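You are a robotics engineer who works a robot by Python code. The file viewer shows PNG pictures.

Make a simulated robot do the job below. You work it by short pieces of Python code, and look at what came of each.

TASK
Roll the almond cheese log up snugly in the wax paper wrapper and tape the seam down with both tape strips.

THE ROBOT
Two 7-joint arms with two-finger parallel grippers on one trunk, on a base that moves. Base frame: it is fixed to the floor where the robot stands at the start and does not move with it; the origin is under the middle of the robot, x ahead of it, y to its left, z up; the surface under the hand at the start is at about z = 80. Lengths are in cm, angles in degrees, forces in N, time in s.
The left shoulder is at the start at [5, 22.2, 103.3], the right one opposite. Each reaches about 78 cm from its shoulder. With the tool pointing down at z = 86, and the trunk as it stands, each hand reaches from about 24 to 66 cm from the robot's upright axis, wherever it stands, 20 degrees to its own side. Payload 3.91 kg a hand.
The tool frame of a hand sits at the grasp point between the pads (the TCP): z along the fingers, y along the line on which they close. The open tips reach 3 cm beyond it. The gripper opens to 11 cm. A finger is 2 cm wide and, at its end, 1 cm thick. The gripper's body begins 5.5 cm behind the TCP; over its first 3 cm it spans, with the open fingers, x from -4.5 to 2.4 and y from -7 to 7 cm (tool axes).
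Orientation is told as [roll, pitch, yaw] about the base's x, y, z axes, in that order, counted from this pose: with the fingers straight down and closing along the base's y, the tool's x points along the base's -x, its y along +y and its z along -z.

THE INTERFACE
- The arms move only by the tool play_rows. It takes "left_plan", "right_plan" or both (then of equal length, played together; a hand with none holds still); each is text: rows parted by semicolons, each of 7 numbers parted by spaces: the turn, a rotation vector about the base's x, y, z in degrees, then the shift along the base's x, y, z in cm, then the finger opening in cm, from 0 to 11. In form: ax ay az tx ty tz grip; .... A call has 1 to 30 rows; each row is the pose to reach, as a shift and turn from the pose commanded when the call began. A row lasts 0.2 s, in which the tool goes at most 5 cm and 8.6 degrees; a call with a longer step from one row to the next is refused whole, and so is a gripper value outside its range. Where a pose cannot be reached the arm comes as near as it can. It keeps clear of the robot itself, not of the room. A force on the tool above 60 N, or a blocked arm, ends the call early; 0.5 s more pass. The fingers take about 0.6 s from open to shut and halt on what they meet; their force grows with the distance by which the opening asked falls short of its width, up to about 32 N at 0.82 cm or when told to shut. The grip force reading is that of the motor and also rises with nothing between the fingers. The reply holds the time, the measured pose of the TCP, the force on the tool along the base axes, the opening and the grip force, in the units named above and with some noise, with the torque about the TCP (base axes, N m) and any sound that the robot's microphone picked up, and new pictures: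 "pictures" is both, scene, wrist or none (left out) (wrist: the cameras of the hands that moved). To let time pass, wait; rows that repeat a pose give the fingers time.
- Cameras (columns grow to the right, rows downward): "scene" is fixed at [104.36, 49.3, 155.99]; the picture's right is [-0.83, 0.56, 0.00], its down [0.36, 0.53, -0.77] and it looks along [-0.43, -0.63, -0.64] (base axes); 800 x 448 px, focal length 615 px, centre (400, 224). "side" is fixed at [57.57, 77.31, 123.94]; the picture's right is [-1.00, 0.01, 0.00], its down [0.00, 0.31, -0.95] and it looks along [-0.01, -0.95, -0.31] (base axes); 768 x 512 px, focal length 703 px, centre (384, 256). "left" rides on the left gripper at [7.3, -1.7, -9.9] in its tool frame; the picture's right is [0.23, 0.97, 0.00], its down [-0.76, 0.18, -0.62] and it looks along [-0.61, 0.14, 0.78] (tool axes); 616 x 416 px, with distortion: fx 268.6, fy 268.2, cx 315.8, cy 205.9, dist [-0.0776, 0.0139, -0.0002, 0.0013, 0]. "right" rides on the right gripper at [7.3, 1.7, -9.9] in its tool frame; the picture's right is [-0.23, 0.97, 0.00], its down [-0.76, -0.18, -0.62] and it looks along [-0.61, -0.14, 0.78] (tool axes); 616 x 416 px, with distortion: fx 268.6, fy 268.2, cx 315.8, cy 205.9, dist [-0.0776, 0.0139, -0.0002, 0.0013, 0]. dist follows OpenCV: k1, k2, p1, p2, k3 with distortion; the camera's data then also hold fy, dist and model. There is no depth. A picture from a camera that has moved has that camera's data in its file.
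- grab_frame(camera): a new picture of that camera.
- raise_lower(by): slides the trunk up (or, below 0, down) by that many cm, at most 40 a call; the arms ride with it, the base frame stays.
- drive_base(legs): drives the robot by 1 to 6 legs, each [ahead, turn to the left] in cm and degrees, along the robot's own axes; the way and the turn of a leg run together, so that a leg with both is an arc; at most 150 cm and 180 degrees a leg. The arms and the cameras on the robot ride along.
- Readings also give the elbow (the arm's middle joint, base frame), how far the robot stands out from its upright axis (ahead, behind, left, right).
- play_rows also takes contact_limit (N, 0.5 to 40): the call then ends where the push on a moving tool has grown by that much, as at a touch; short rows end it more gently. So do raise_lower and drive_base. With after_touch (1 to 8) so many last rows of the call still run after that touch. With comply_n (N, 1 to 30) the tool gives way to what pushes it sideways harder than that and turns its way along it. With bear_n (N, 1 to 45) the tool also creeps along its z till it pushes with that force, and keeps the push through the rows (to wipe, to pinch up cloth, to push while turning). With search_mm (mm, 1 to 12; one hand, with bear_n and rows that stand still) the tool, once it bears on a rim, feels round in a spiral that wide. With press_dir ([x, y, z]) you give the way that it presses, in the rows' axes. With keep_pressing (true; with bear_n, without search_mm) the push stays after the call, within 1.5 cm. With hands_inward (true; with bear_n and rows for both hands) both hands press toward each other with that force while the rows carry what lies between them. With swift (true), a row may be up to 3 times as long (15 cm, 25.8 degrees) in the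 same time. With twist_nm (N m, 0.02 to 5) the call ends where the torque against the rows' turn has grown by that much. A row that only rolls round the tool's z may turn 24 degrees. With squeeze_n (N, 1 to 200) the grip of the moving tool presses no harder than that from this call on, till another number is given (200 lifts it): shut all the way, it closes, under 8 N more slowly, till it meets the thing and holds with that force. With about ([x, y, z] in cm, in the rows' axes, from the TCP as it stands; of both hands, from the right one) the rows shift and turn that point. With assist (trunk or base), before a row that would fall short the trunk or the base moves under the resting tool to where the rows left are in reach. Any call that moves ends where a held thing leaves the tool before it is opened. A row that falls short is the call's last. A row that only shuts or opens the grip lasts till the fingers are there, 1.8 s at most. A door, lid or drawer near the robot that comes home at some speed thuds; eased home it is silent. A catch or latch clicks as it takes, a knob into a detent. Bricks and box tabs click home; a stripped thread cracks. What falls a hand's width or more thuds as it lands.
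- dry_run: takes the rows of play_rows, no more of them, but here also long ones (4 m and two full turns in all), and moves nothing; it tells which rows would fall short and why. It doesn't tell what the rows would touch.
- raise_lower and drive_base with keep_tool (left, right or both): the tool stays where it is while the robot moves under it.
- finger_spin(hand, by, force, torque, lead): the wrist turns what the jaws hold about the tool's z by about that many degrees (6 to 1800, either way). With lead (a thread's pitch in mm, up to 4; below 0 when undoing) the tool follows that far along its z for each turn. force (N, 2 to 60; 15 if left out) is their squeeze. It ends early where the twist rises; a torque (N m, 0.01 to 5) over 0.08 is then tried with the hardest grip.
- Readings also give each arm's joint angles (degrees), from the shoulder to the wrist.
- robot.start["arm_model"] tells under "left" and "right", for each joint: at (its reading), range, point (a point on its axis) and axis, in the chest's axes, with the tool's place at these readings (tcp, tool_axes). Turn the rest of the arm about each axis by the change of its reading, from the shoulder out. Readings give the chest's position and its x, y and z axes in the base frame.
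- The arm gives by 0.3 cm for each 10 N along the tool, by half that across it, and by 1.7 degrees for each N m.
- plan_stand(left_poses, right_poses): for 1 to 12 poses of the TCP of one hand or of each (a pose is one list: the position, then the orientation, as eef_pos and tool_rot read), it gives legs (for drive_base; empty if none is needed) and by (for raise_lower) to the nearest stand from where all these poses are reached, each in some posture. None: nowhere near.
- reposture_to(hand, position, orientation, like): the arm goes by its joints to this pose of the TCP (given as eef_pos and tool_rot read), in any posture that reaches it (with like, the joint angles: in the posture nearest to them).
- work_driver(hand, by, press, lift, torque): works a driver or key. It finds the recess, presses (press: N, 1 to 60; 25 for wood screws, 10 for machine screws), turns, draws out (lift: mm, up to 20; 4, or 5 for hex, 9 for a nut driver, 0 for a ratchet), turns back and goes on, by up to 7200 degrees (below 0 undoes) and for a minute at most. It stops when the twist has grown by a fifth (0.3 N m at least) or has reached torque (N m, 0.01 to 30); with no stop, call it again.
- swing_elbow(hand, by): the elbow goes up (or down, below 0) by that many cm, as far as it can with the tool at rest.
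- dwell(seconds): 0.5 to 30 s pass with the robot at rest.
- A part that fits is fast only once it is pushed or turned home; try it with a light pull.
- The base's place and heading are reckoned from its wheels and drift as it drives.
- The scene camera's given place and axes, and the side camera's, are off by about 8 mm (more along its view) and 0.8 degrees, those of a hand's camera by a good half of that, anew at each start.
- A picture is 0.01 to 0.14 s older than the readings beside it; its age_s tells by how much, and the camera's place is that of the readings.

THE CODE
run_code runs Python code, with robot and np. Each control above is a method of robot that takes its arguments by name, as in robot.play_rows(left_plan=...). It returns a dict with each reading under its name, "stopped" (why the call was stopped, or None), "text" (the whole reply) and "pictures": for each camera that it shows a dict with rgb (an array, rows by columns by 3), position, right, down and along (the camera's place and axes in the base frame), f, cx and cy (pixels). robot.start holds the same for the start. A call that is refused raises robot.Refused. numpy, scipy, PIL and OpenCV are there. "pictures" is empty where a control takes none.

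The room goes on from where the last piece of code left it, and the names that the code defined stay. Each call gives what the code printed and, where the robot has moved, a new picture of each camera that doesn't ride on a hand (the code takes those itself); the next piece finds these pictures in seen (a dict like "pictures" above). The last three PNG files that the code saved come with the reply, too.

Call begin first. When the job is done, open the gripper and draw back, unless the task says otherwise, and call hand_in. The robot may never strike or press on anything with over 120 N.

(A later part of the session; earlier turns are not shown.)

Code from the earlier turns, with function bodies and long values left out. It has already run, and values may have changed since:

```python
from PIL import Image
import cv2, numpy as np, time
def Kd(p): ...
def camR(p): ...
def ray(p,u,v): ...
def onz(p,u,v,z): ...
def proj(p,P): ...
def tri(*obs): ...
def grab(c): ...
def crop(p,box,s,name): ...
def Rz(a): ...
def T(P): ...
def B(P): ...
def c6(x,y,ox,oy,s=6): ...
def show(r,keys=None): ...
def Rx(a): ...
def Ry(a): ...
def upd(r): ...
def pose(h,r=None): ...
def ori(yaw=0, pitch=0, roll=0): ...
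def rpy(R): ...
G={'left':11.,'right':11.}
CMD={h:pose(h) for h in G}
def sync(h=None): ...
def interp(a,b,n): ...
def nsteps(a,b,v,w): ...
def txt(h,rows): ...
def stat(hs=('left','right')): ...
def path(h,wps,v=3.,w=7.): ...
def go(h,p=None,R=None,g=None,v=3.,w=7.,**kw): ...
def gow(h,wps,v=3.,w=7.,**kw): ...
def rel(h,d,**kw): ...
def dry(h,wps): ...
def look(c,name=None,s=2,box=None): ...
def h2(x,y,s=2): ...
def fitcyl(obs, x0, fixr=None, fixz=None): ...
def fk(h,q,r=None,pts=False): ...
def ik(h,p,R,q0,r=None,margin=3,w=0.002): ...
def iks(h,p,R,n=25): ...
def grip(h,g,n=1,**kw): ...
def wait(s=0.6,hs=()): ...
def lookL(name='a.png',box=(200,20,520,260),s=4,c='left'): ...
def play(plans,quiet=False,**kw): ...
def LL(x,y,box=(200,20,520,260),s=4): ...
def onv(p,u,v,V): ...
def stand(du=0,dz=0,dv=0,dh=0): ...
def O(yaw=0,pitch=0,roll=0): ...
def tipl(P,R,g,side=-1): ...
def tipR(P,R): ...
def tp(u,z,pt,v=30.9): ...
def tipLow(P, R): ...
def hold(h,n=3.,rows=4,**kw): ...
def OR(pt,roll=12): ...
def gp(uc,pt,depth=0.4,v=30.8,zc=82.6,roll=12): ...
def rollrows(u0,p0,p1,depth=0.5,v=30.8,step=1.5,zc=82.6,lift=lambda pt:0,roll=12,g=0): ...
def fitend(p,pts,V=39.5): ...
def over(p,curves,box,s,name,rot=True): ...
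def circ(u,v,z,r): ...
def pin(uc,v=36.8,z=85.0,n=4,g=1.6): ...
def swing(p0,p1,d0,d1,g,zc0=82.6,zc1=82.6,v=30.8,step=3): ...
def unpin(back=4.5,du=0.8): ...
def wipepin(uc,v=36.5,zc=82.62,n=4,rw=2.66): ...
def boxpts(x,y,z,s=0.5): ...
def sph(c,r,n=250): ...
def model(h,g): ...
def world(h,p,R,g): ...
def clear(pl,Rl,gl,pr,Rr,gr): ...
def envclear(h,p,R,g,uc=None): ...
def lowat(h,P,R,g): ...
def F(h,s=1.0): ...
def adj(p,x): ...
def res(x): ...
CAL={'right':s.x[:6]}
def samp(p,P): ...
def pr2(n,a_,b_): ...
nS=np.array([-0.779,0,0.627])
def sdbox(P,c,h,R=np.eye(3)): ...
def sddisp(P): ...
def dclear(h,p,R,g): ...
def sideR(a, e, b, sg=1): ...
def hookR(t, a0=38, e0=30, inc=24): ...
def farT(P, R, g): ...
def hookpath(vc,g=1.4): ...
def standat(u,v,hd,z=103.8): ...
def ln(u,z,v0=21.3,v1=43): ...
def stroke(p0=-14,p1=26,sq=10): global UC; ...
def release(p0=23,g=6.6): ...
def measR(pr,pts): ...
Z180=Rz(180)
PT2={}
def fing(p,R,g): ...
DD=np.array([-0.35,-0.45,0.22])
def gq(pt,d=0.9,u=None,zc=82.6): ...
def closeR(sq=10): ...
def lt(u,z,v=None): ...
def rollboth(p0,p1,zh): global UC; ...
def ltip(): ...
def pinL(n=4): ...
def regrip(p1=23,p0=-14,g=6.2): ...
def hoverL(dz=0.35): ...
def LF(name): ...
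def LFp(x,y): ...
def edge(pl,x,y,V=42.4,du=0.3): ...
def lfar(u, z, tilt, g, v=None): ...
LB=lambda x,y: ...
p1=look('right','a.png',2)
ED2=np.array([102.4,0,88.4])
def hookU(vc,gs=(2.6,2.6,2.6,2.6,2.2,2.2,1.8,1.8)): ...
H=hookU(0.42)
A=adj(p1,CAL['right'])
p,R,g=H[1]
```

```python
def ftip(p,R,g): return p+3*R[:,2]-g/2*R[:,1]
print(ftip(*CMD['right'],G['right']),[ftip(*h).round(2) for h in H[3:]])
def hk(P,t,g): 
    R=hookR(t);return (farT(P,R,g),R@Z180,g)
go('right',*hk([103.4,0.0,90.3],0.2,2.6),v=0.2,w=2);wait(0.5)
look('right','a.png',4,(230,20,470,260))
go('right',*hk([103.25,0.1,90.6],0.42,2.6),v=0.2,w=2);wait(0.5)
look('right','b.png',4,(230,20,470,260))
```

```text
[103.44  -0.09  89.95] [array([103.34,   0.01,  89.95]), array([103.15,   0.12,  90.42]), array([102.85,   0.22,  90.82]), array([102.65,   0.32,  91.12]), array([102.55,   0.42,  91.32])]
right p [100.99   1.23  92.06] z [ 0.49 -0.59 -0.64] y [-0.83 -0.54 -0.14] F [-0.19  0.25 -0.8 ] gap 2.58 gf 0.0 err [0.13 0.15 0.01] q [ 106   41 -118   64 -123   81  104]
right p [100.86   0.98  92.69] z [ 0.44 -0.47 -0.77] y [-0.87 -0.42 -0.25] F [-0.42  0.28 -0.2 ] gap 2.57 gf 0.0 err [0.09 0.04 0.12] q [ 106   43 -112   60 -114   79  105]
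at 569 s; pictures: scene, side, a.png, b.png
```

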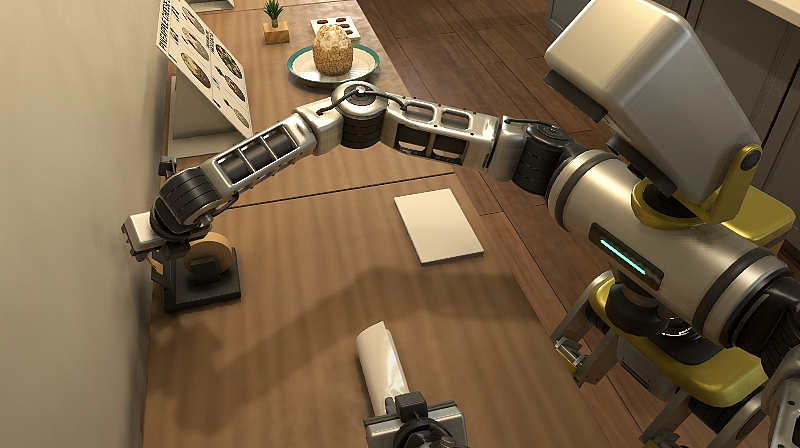

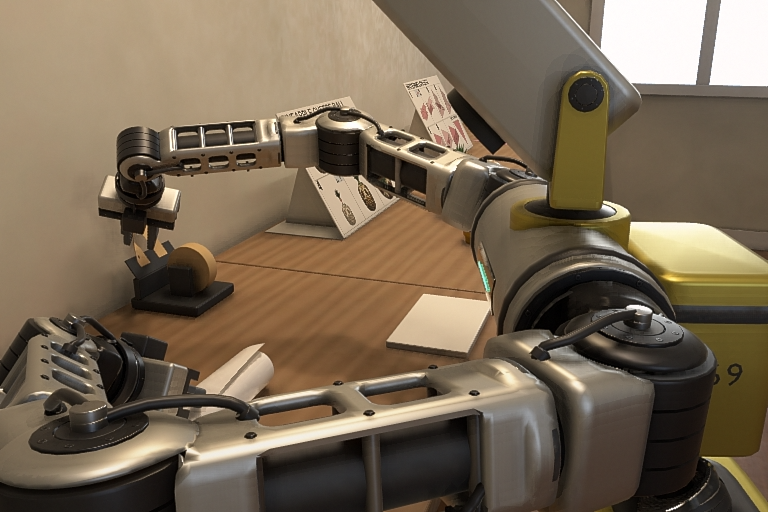

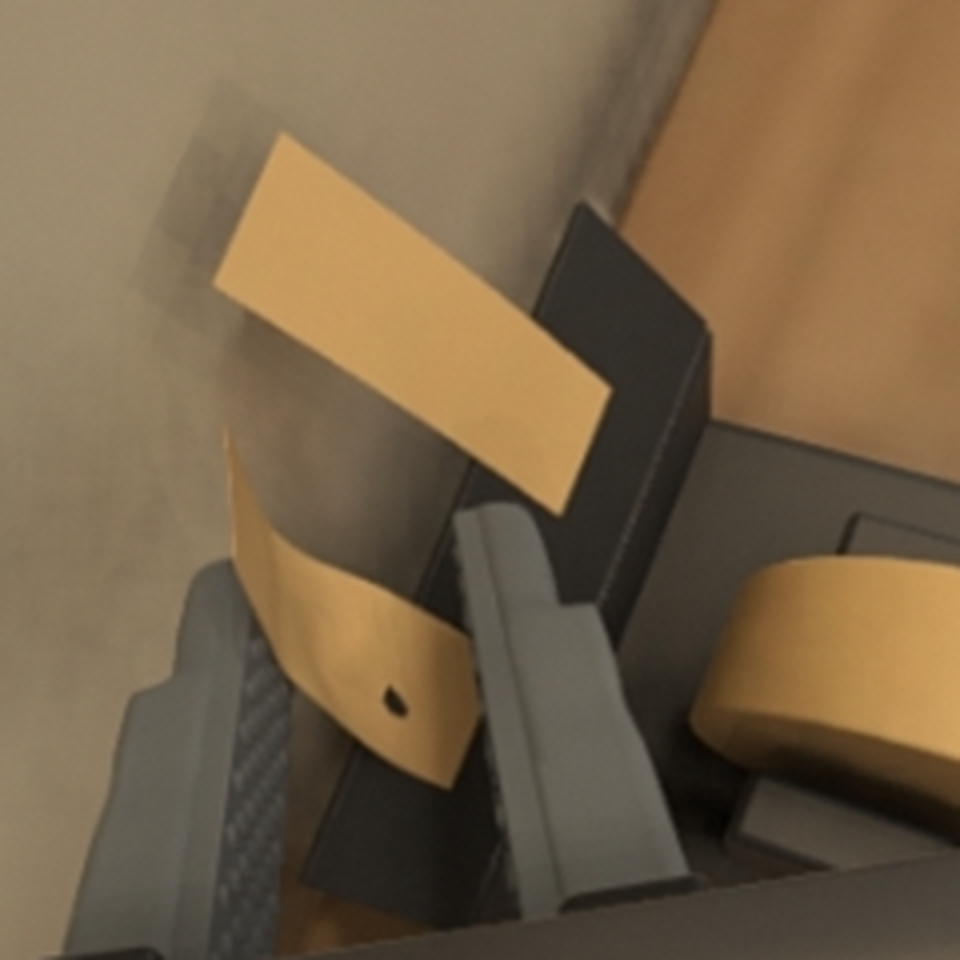

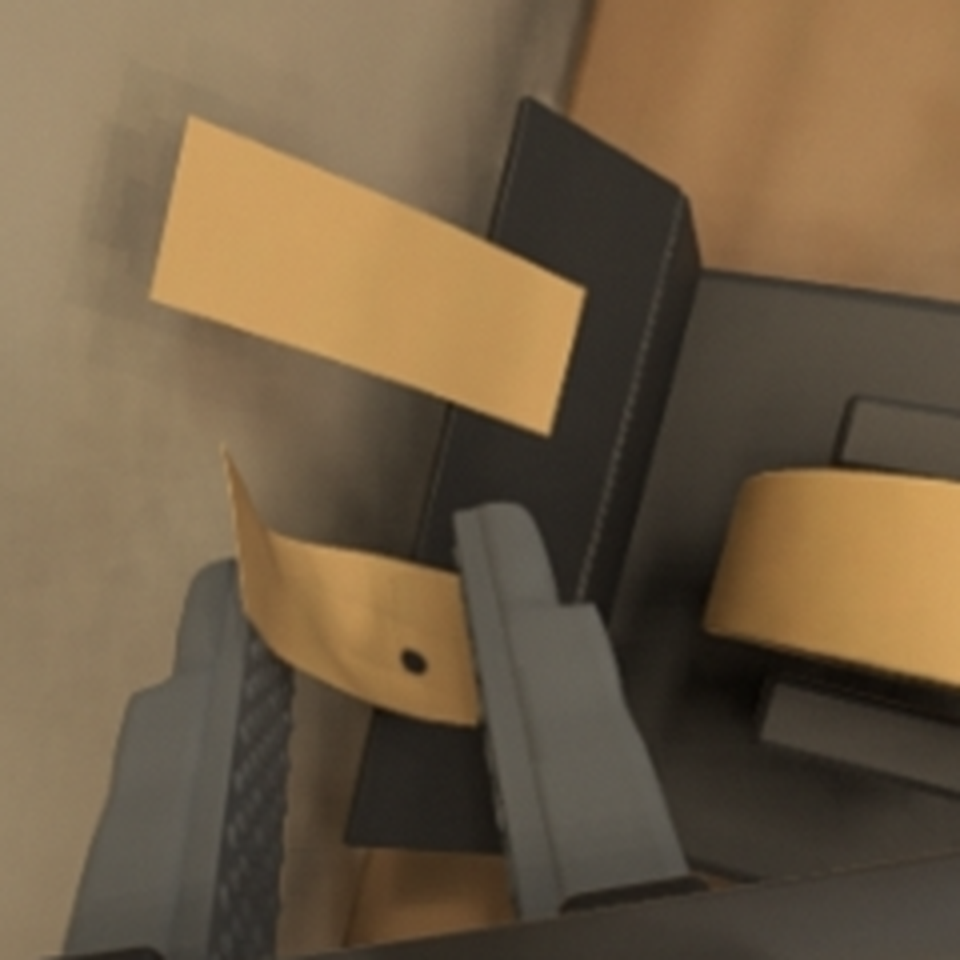

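```python
pr=grab('right');A=adj(pr,CAL['right']);p,R=pose('right')
cur=fing(p,R,2.57)+[(np.array([[102.4,1.6,88.4],[103.0,1.6,90.5],[102.6,1.6,93.1],[102.6,-0.75,93.1],[103,-0.75,90.5],[102.4,-0.75,88.4]]),'blue'),(np.array([PT2['s1BL'],PT2['s1BR']]),'green')]
over(A,cur,(250,100,400,250),7,'a.png',rot=False)
ps=grab('side');crop(ps,(100,210,190,300),11,'b.png')
pl=grab('left');crop(pl,(410,190,490,270),12,'c.png');Image.open('c.png').rotate(180).save('c.png')
```

```text
at 569 s; pictures: a.png, b.png, c.png
```

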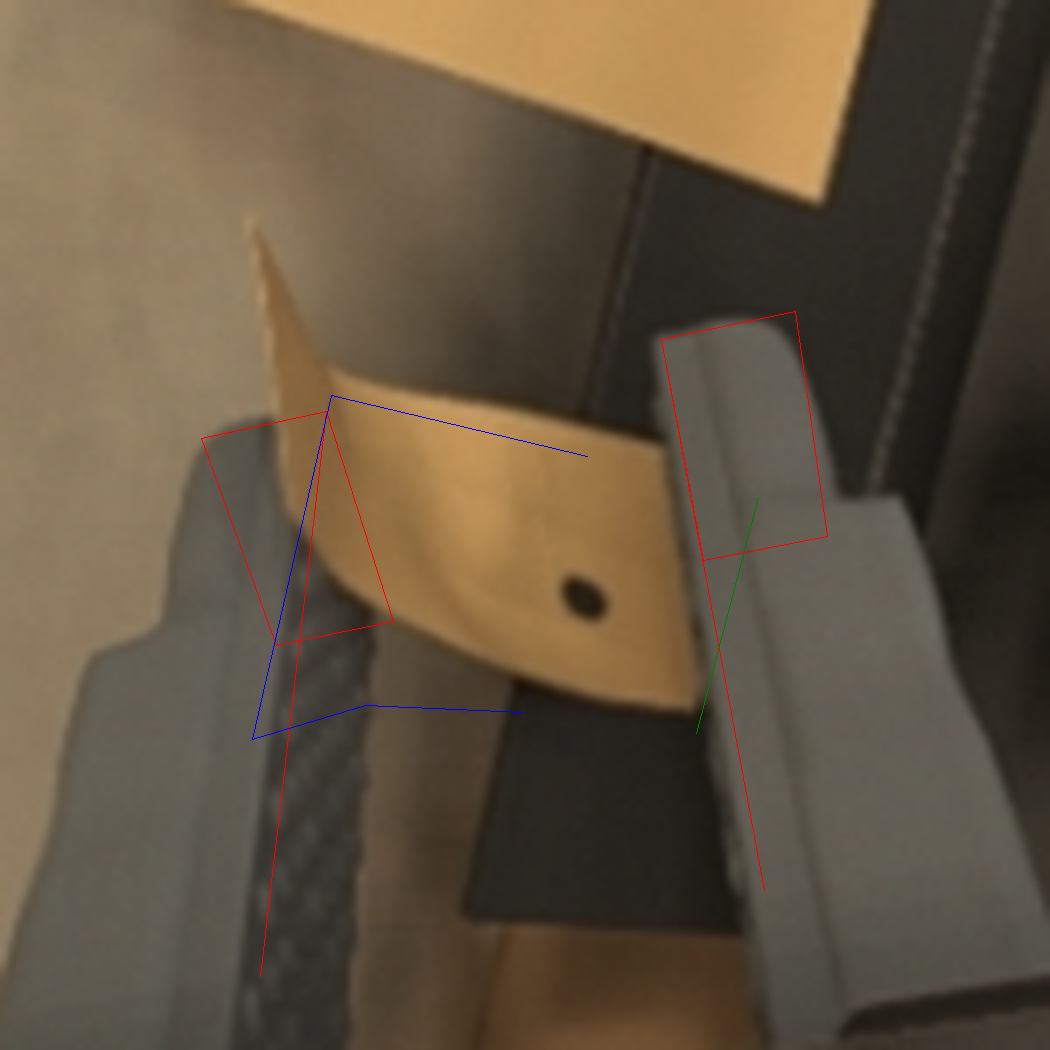

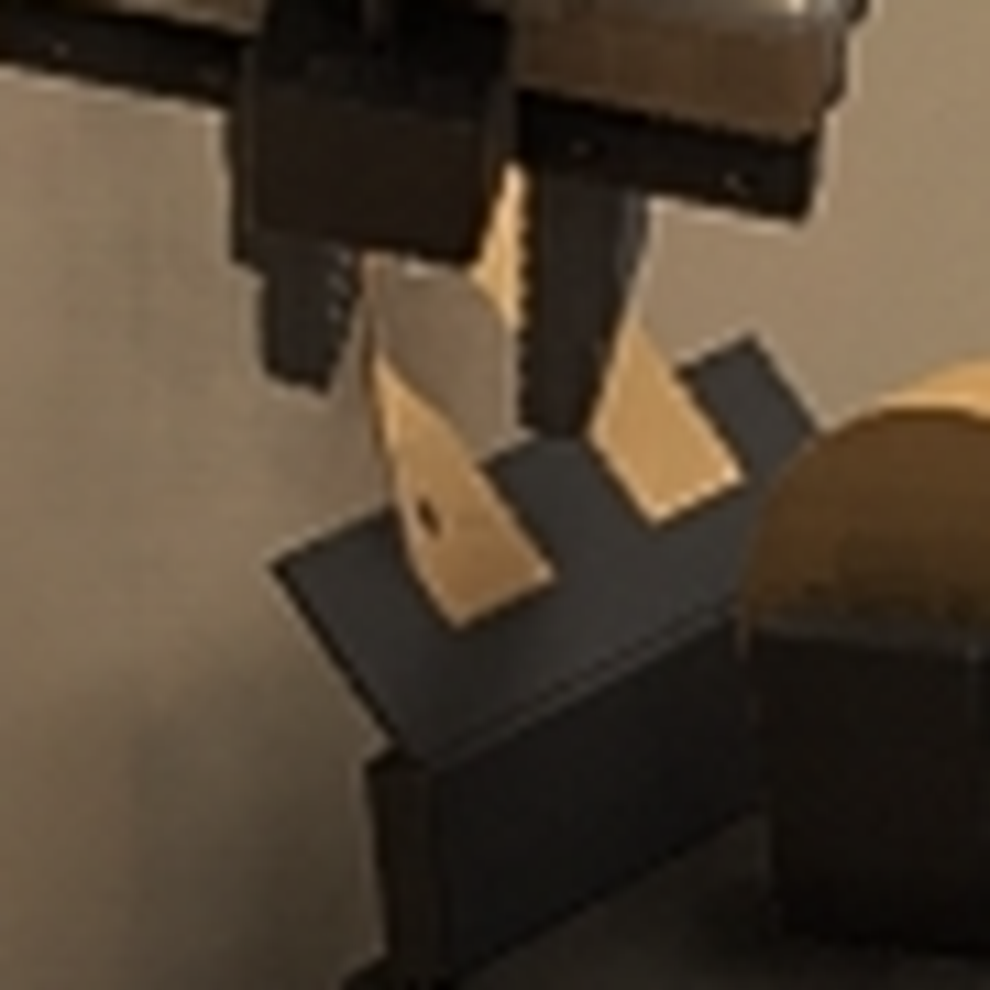

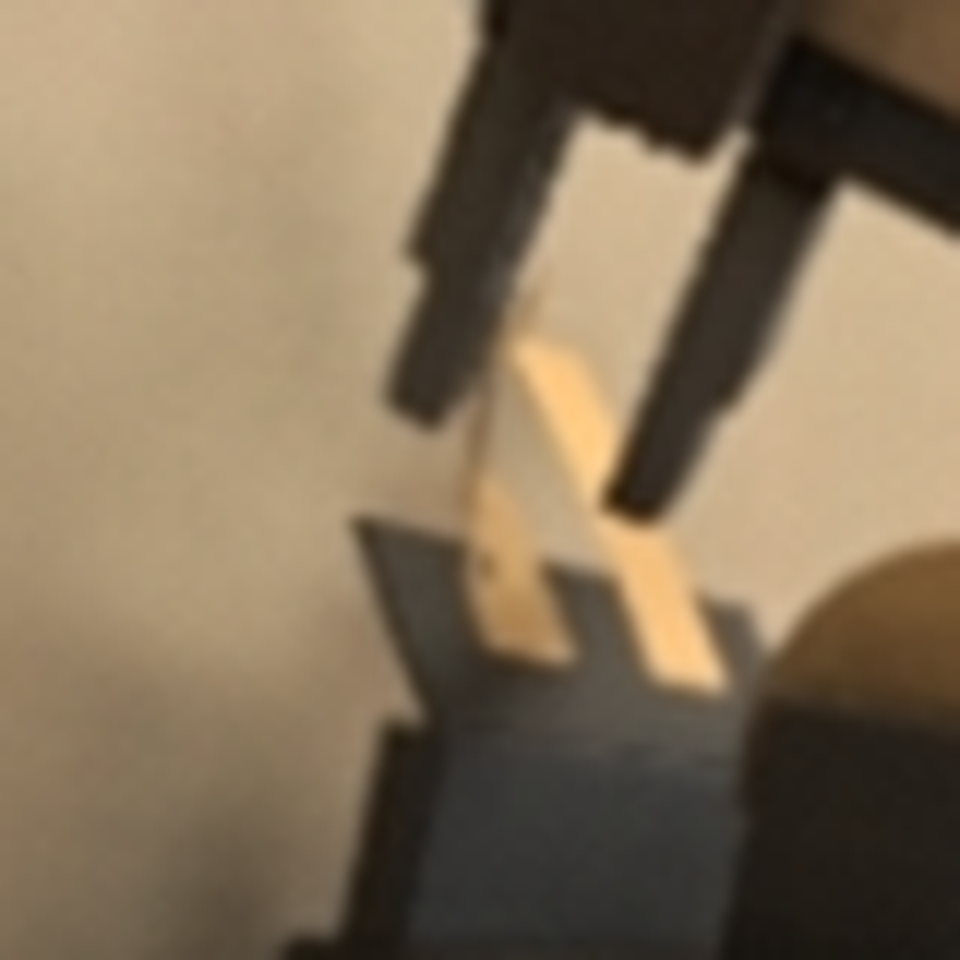

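```python
def two(n1='a.png',n2='b.png'):
    pr=look('right',n1,5,(240,60,440,260))
    pl=grab('left');crop(pl,(410,190,490,270),10,n2);Image.open(n2).rotate(180).save(n2);return pr,pl
go('right',*hk([103.2,-0.1,90.75],0.7,2.2),v=0.2,w=2);wait(0.5)
look('right','c.png',5,(240,60,440,260))
go('right',*hk([103.1,-0.1,90.9],1.0,2.2),v=0.2,w=2);wait(0.5)
pr,pl=two()
```

```text
right p [100.96   0.46  93.05] z [ 0.42 -0.25 -0.87] y [-0.9  -0.23 -0.36] F [-0.1   0.28  0.  ] gap 2.39 gf 0.0 err [-0.    0.06  0.07] q [ 105   46 -104   55 -104   77  106]
right p [101.04  -0.04  93.23] z [ 0.41 -0.   -0.91] y [-0.91 -0.   -0.41] F [-0.31 -0.32 -0.1 ] gap 2.25 gf 0.1 err [0.17 0.06 0.04] q [103  50 -97  51 -93  74 107]
at 576 s; pictures: scene, side, c.png, a.png, b.png
```

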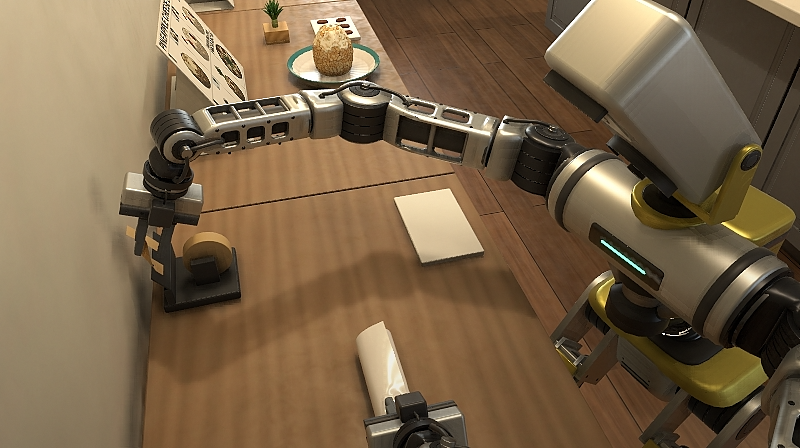

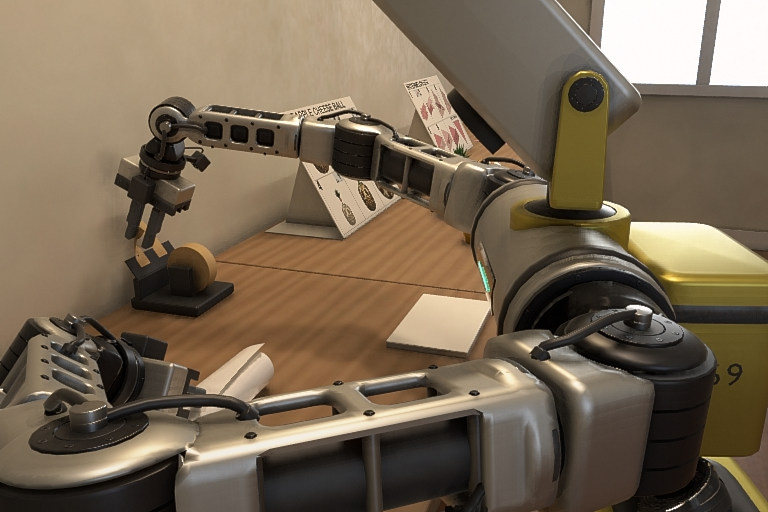

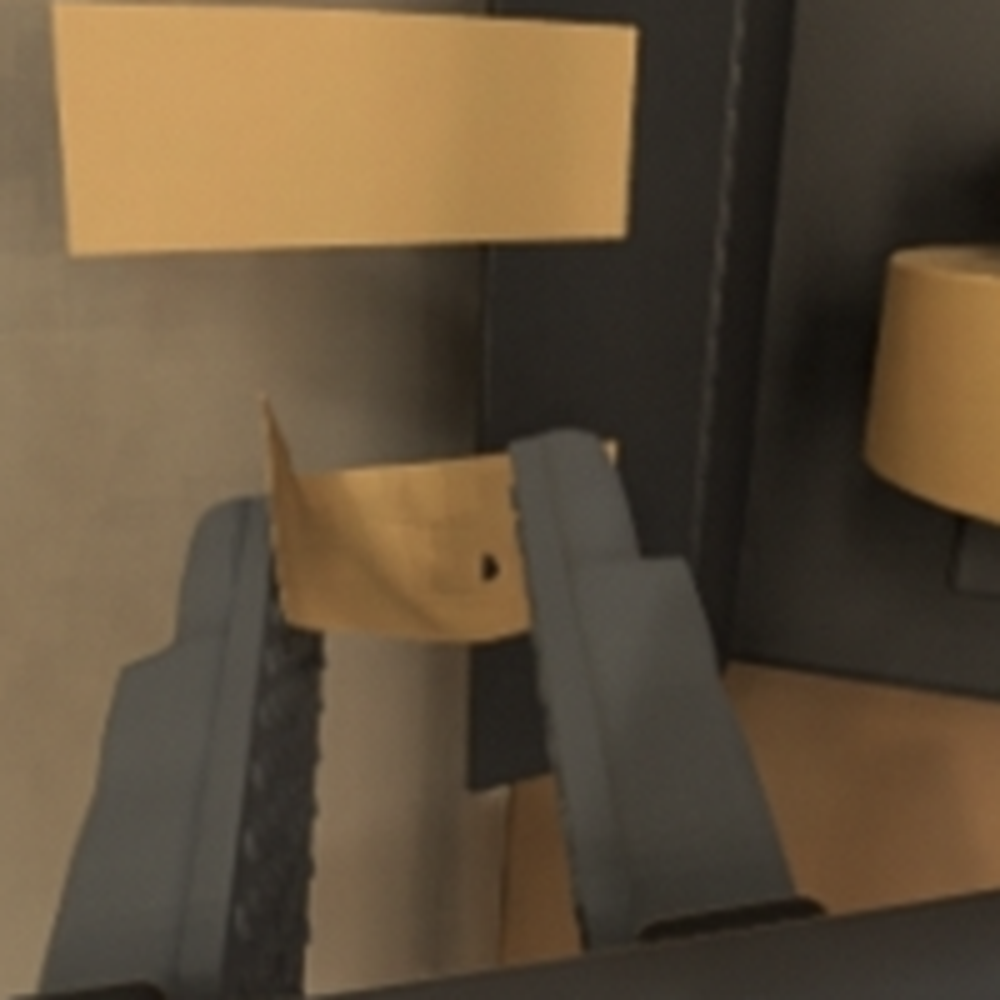

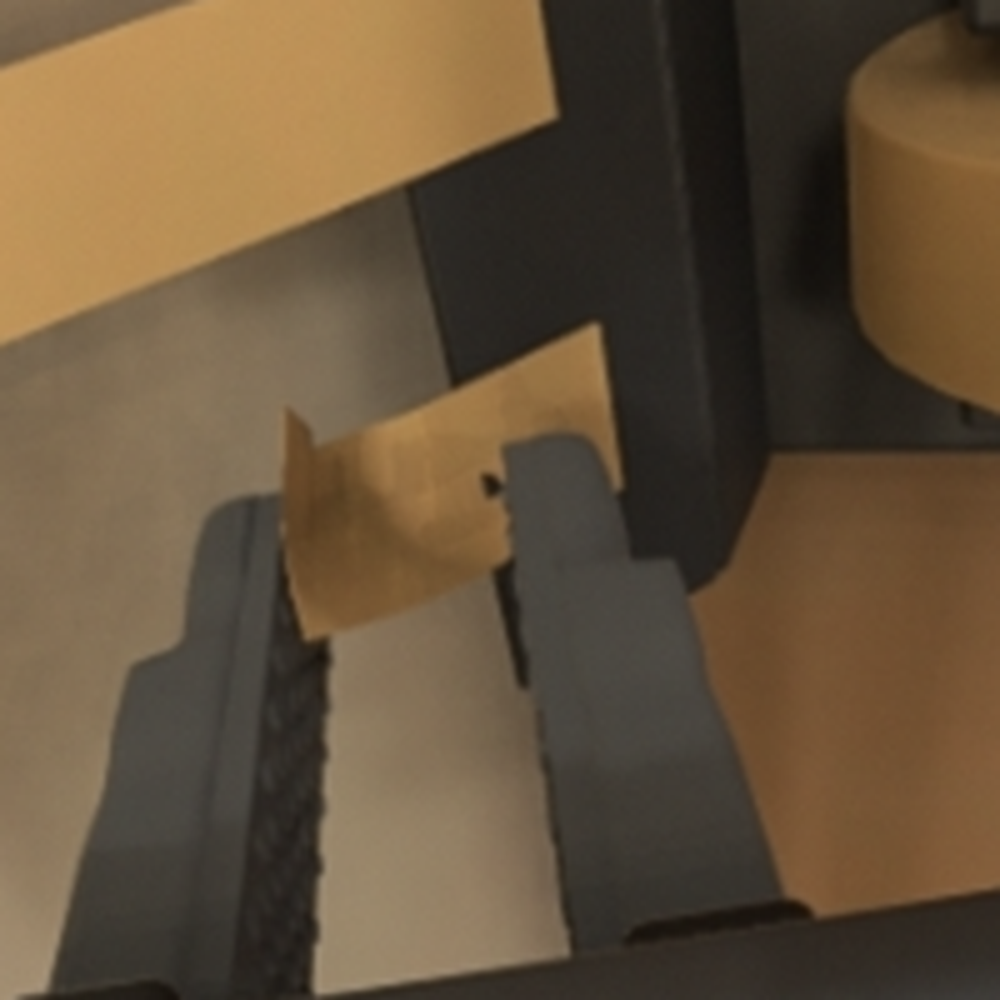

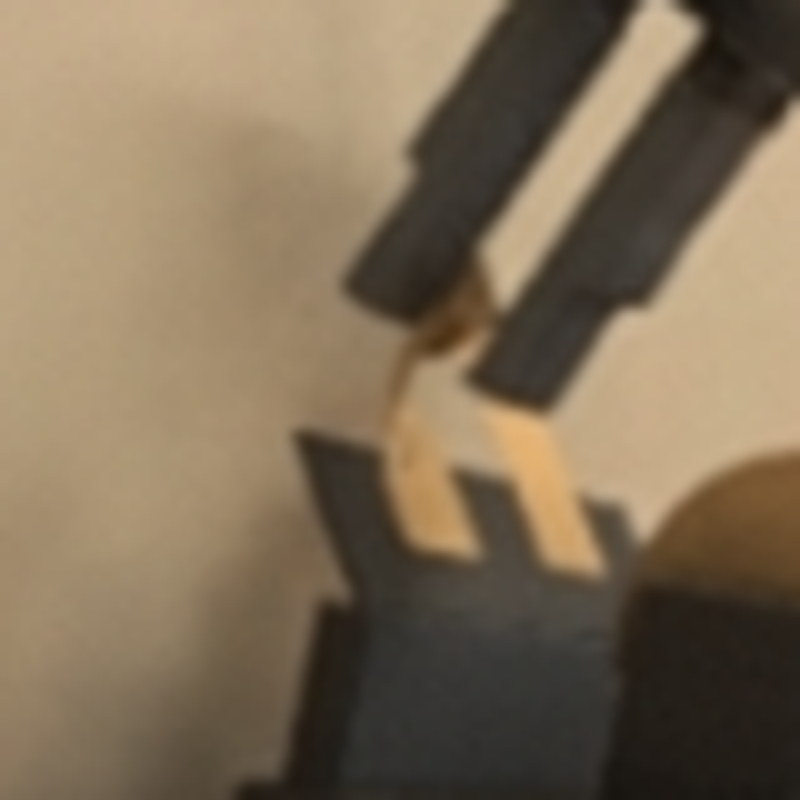

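```python
def intool(pr,x,y,Y,box=(240,60),s=5,h='right'):
    A=adj(pr,CAL['right']);o,r=ray(A,box[0]+(x+.5)/s-.5,box[1]+(y+.5)/s-.5);p,R=pose(h)
    o=R.T@(T(o)-p);r=R.T@T(r);return (o+r*(Y-o[1])/r[1]).round(2)
def intoolz(pr,x,y,Z,box=(240,60),s=5,h='right'):
    A=adj(pr,CAL['right']);o,r=ray(A,box[0]+(x+.5)/s-.5,box[1]+(y+.5)/s-.5);p,R=pose(h)
    o=R.T@(T(o)-p);r=R.T@T(r);return (o+r*(Z-o[2])/r[2]).round(2)
for Y in (-1.3,-1.15,-1.0): print(Y,intool(pr,287,405,Y),intool(pr,305,640,Y),'finger corner',intool(pr,279,494,Y),intool(pr,330,650,Y))
ps=grab('side');crop(ps,(110,205,180,275),13,'a.png')
pc=grab('scene');crop(pc,(115,205,185,285),12,'b.png')
```

```text
-1.3 [ 1.11 -1.3   4.82] [-0.21 -1.3   1.8 ] finger corner [ 1.01 -1.3   2.81] [-1.13 -1.3   2.89]
-1.15 [ 1.47 -1.15  3.98] [ 0.22 -1.15  1.13] finger corner [ 1.37 -1.15  2.09] [-0.64 -1.15  2.16]
-1.0 [ 1.83 -1.    3.14] [ 0.65 -1.    0.47] finger corner [ 1.74 -1.    1.37] [-0.16 -1.    1.43]
at 576 s; pictures: a.png, b.png
```

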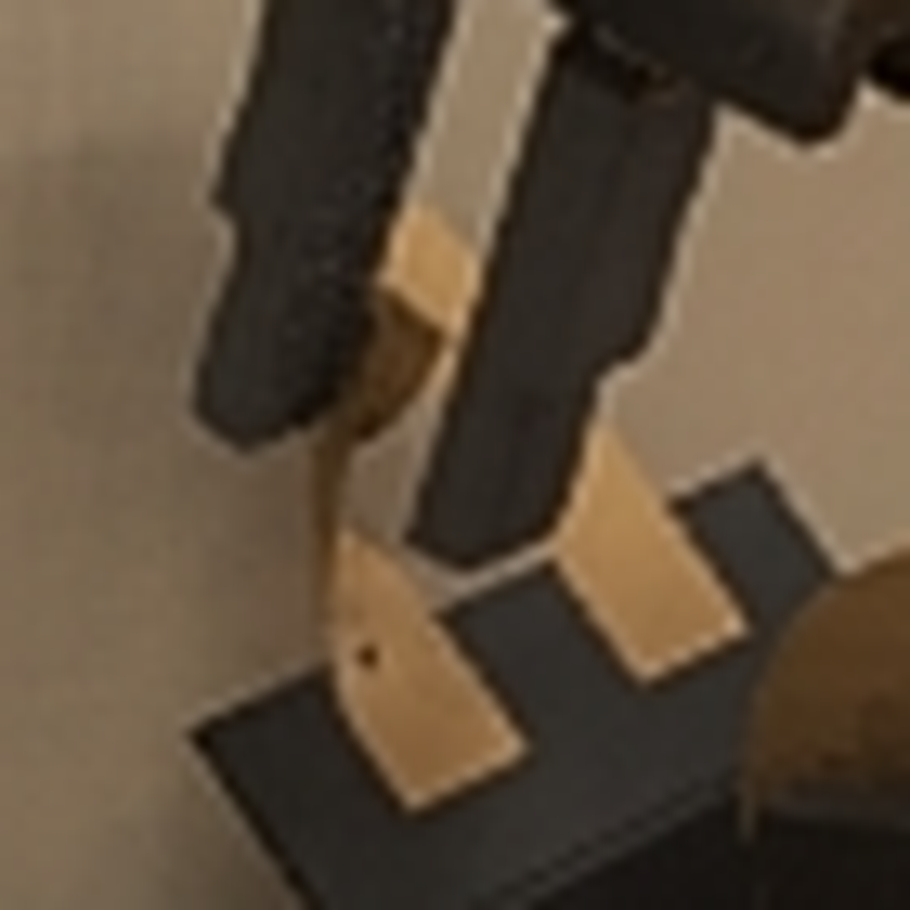

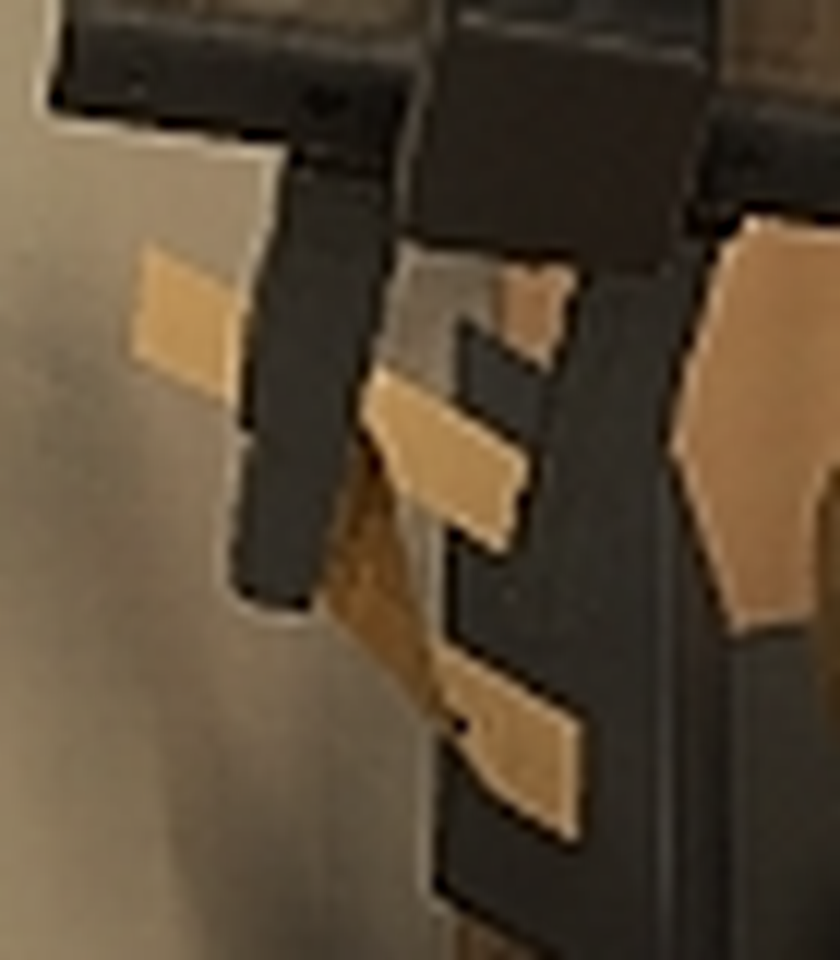

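```python
W=hk([104.0,-0.1,90.8],1.0,2.2);print(dclear('right',W[0]-DD,W[1],2.2))
go('right',*W,v=0.15,w=2);wait(0.5)
pr,pl=two()
ps=grab('side');crop(ps,(110,205,180,275),13,'c.png')
```

```text
[ 1.49  1.75  1.59  5.33 15.62]
right p [101.92  -0.    93.1 ] z [ 0.41 -0.   -0.91] y [-0.91 -0.   -0.41] F [ 0.79  0.17 -0.1 ] gap 2.25 gf 0.1 err [0.14 0.1  0.01] q [102  48 -96  46 -92  74 105]
at 578 s; pictures: scene, side, a.png, b.png, c.png
```

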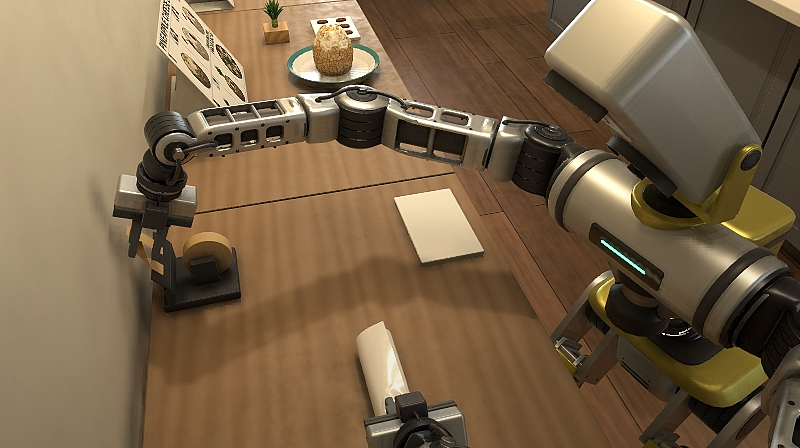

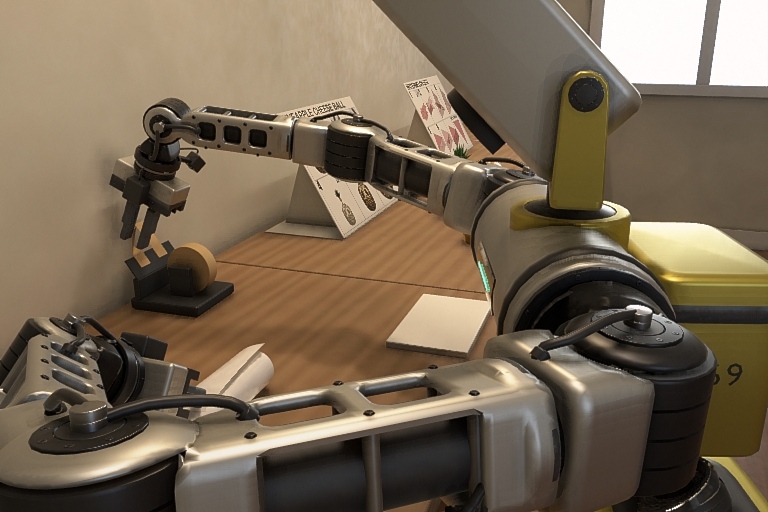

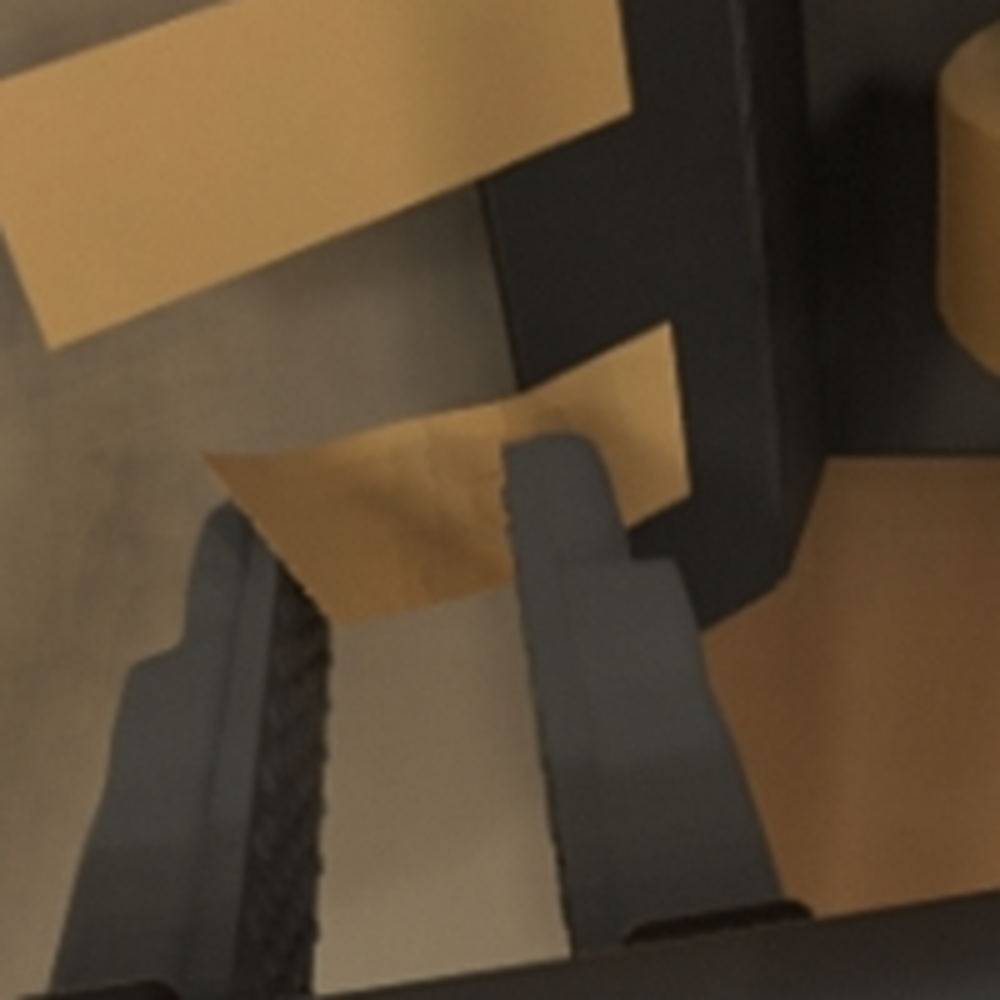

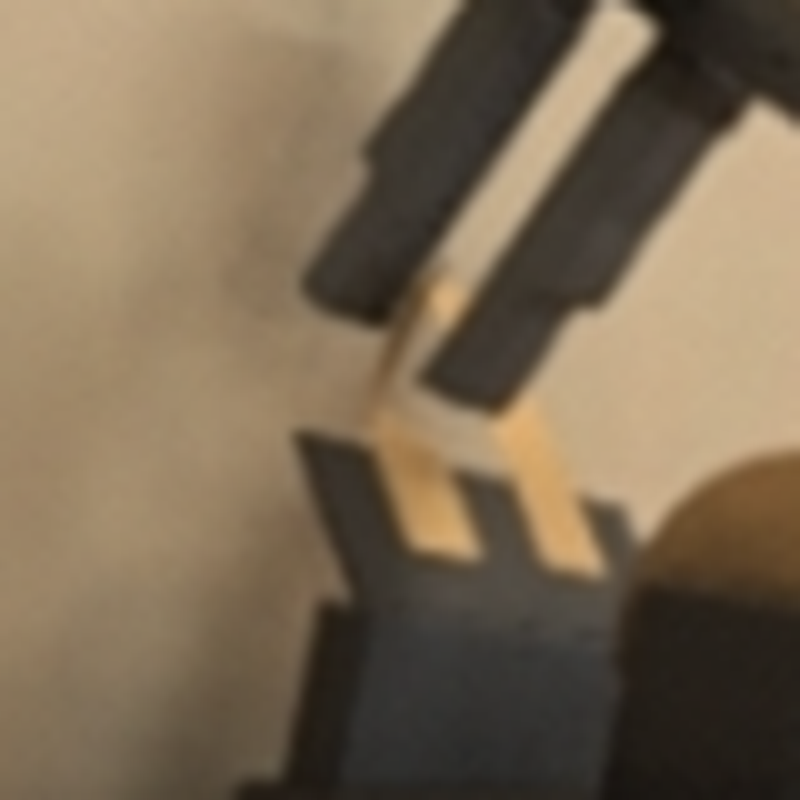

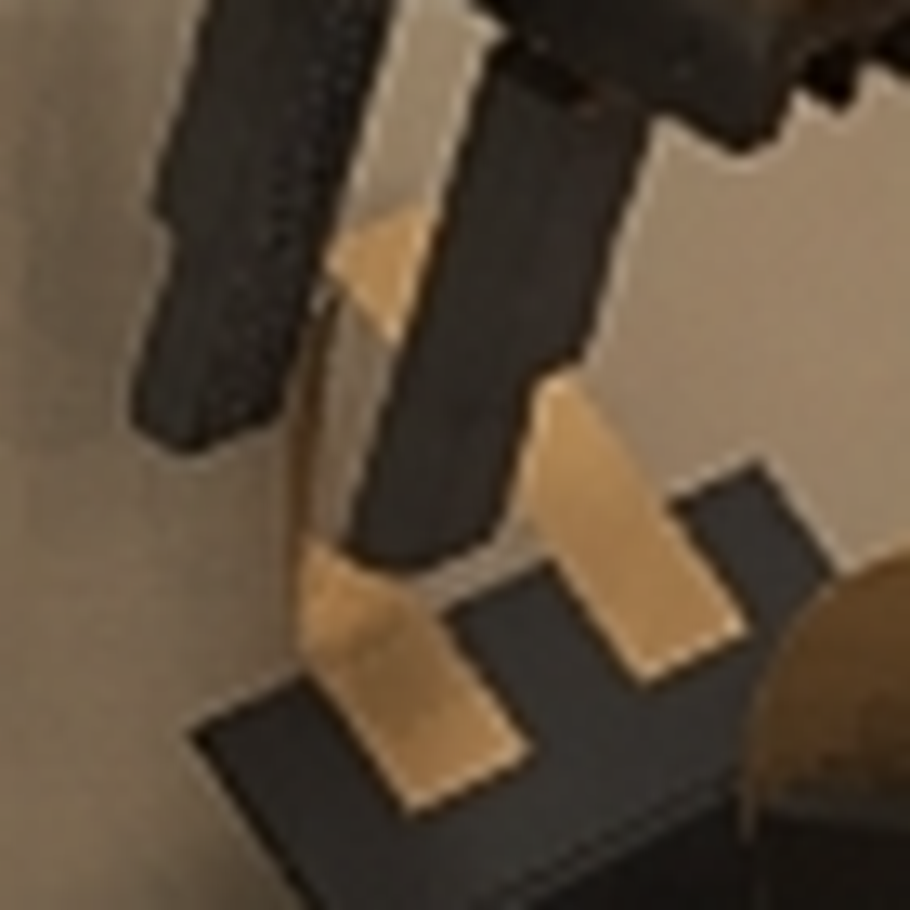

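```python
A=adj(pr,CAL['right'])
def rr(x,y,box=(240,60),s=5): 
    o,r=ray(A,box[0]+(x+.5)/s-.5,box[1]+(y+.5)/s-.5);return T(o),T(r)
p,R=pose('right')
for nm,(x,y),b in [('TL',(335,628),[102.4,1.6,88.4]),('TR',(205,455),[102.4,-0.75,88.4])]:
    o,r=rr(x,y)
    for t in np.arange(11.5,15.6,0.5):
        X=o+t*r;print(nm,t,X.round(2),'len',np.linalg.norm(X-b).round(2),'tool',(R.T@(X-p)).round(2))
# side camera offset from the base corners
so=np.mean([np.array([110+(q[0]+.5)/13-.5,205+(q[1]+.5)/13-.5])-proj(ps,B(PT2[k]))[0] for k,q in [('s1BL',(408,812)),('s1BR',(530,750)),('s2BL',(645,685)),('s2BR',(747,632)),('plTL',(190,735))]],axis=0);print(so)
X,e=tri((A,240+335.5/5-.5,60+628.5/5-.5),(ps,110+335.5/13-.5-so[0],205+292.5/13-.5-so[1]));print(T(X),e)
```

```text
TL 11.5 [102.37  -1.36  93.6 ] len 5.98 tool [ 1.37 -0.62 -0.27]
TL 12.0 [102.61  -1.1   93.25] len 5.55 tool [ 1.1  -0.7   0.14]
TL 12.5 [102.85  -0.83  92.9 ] len 5.14 tool [ 0.83 -0.78  0.55]
TL 13.0 [103.09  -0.56  92.56] len 4.74 tool [ 0.56 -0.86  0.97]
TL 13.5 [103.33  -0.3   92.21] len 4.35 tool [ 0.3  -0.94  1.38]
TL 14.0 [103.57  -0.03  91.86] len 4.0 tool [ 0.03 -1.02  1.8 ]
TL 14.5 [103.81   0.24  91.51] len 3.68 tool [-0.24 -1.1   2.21]
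TL 15.0 [104.05   0.5   91.17] len 3.4 tool [-0.51 -1.18  2.63]
TL 15.5 [104.29   0.77  90.82] len 3.18 tool [-0.77 -1.26  3.04]
TR 11.5 [103.32  -2.88  93.3 ] len 5.42 tool [ 2.88 -1.38  0.38]
TR 12.0 [103.6   -2.68  92.94] len 5.08 tool [ 2.68 -1.49  0.83]
TR 12.5 [103.89  -2.48  92.58] len 4.76 tool [ 2.48 -1.6   1.27]
TR 13.0 [104.17  -2.28  92.22] len 4.48 tool [ 2.28 -1.71  1.72]
TR 13.5 [104.45  -2.07  91.86] len 4.24 tool [ 2.07 -1.82  2.16]
TR 14.0 [104.73  -1.87  91.5 ] len 4.04 tool [ 1.87 -1.94  2.6 ]
TR 14.5 [105.02  -1.67  91.14] len 3.9 tool [ 1.67 -2.05  3.05]
TR 15.0 [105.3   -1.47  90.78] len 3.82 tool [ 1.47 -2.16  3.49]
TR 15.5 [105.58  -1.27  90.42] len 3.81 tool [ 1.27 -2.27  3.93]
[-2.51  3.59]
[103.07  -0.63  92.76] [0.11, 0.11]
at 578 s; pictures: none, as the robot has not moved
```

```python
def hy(P,yaw,g,inc=24,roll=0):
    R=Rz(yaw)@ori(-90,-inc,roll);return (farT(P,R,g),R@Z180,g)
Ws=[hy([104.05,-0.2,90.7],15,2.2),hy([104.15,-0.5,90.6],30,2.2),hy([104.6,-1.3,90.5],30,2.2)]
for W in Ws: print(dclear('right',W[0]-DD,W[1],2.2), 'finger v min',world('right',*W)[0][:,1].min().round(2))
gow('right',Ws[:2],v=0.15,w=2);wait(0.5)
pr=look('right','a.png',5,(240,60,440,260))
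```

```text
[ 1.21  1.07  1.32  5.22 15.52] finger v min -2.94
[ 0.96  0.43  0.97  5.12 15.42] finger v min -4.78
[ 0.51 -0.02  0.83  5.04 15.32] finger v min -5.58
right p [102.26  -1.54  92.82] z [ 0.35  0.21 -0.91] y [-0.79 -0.46 -0.41] F [-0.33  0.63  0.1 ] gap 2.25 gf 0.0 err [ 0.04  0.08 -0.07] q [ 99  43 -89  26 -81  78  59]
at 582 s; pictures: scene, side, a.png
```

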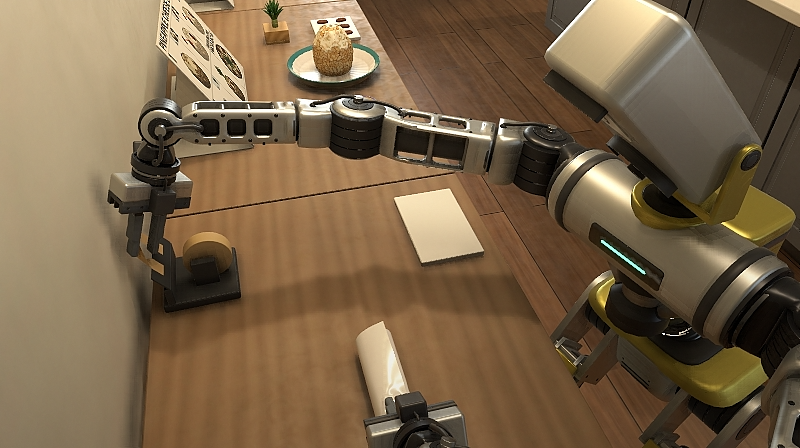

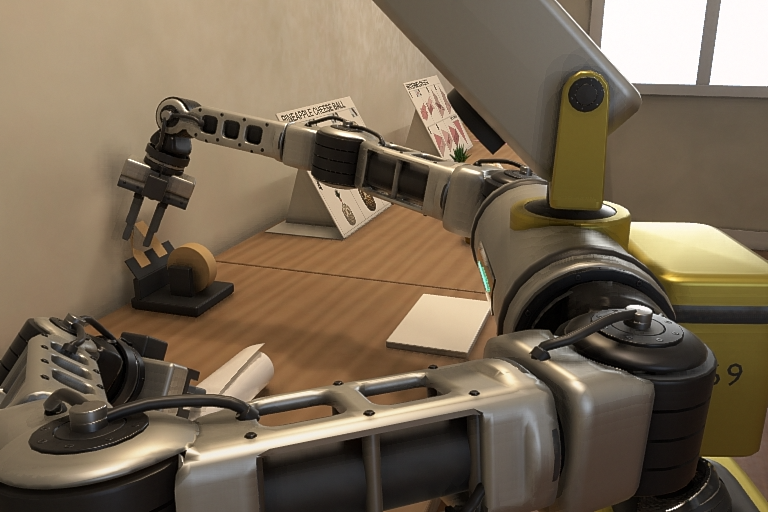

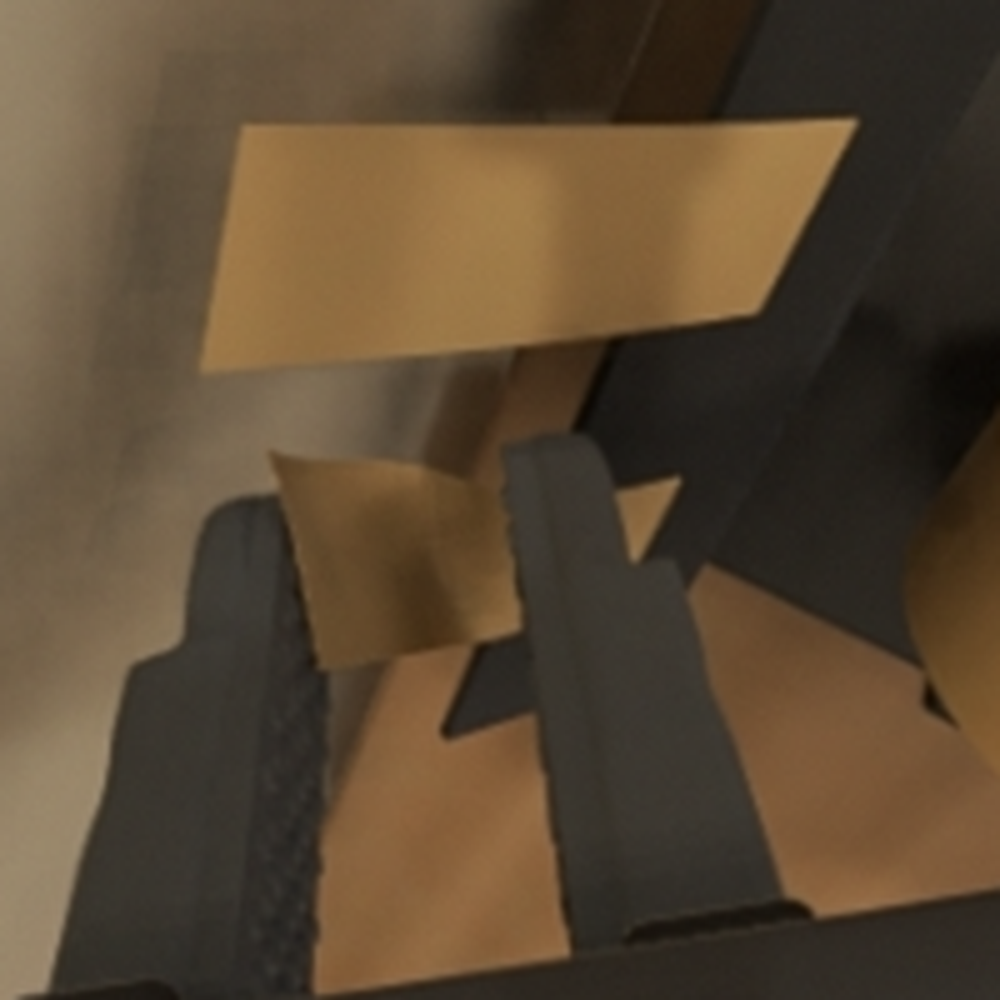

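```python
def corners(pr,TL,TR,vl=1.6,Ls=(4.4,4.6,4.8)):
    A=adj(pr,CAL['right']);p,R=pose('right')
    for nm,(x,y),b in [('TL',TL,[102.4,vl,88.4]),('TR',TR,[102.4,vl-2.35,88.4])]:
        o,r=ray(A,240+(x+.5)/5-.5,60+(y+.5)/5-.5);o,r=T(o),T(r)
        ts=np.arange(10,16,0.02);Xs=o+ts[:,None]*r;d=np.linalg.norm(Xs-b,axis=1);k=np.argmin(d)
        for L in Ls:
            X=Xs[:k+1][np.argmin(abs(d[:k+1]-L))];print(nm,L,X.round(2),'tool',(R.T@(X-p)).round(2))
corners(pr,(320,670),(271,450))
ps=grab('side');crop(ps,(110,205,180,275),13,'a.png')
pl=grab('left');crop(pl,(410,190,490,270),10,'b.png');Image.open('b.png').rotate(180).save('b.png')
pc=grab('scene');crop(pc,(110,205,180,285),12,'c.png')
```

```text
TL 4.4 [103.78  -0.25  92.14] tool [-0.33 -1.49  1.42]
TL 4.6 [103.75  -0.43  92.3 ] tool [-0.2  -1.45  1.23]
TL 4.8 [103.71  -0.6   92.46] tool [-0.06 -1.41  1.03]
TR 4.4 [105.06  -2.17  91.6 ] tool [ 1.97 -1.39  1.98]
TR 4.6 [104.97  -2.38  91.85] tool [ 2.11 -1.33  1.67]
TR 4.8 [104.89  -2.57  92.07] tool [ 2.23 -1.28  1.4 ]
at 582 s; pictures: a.png, b.png, c.png
```

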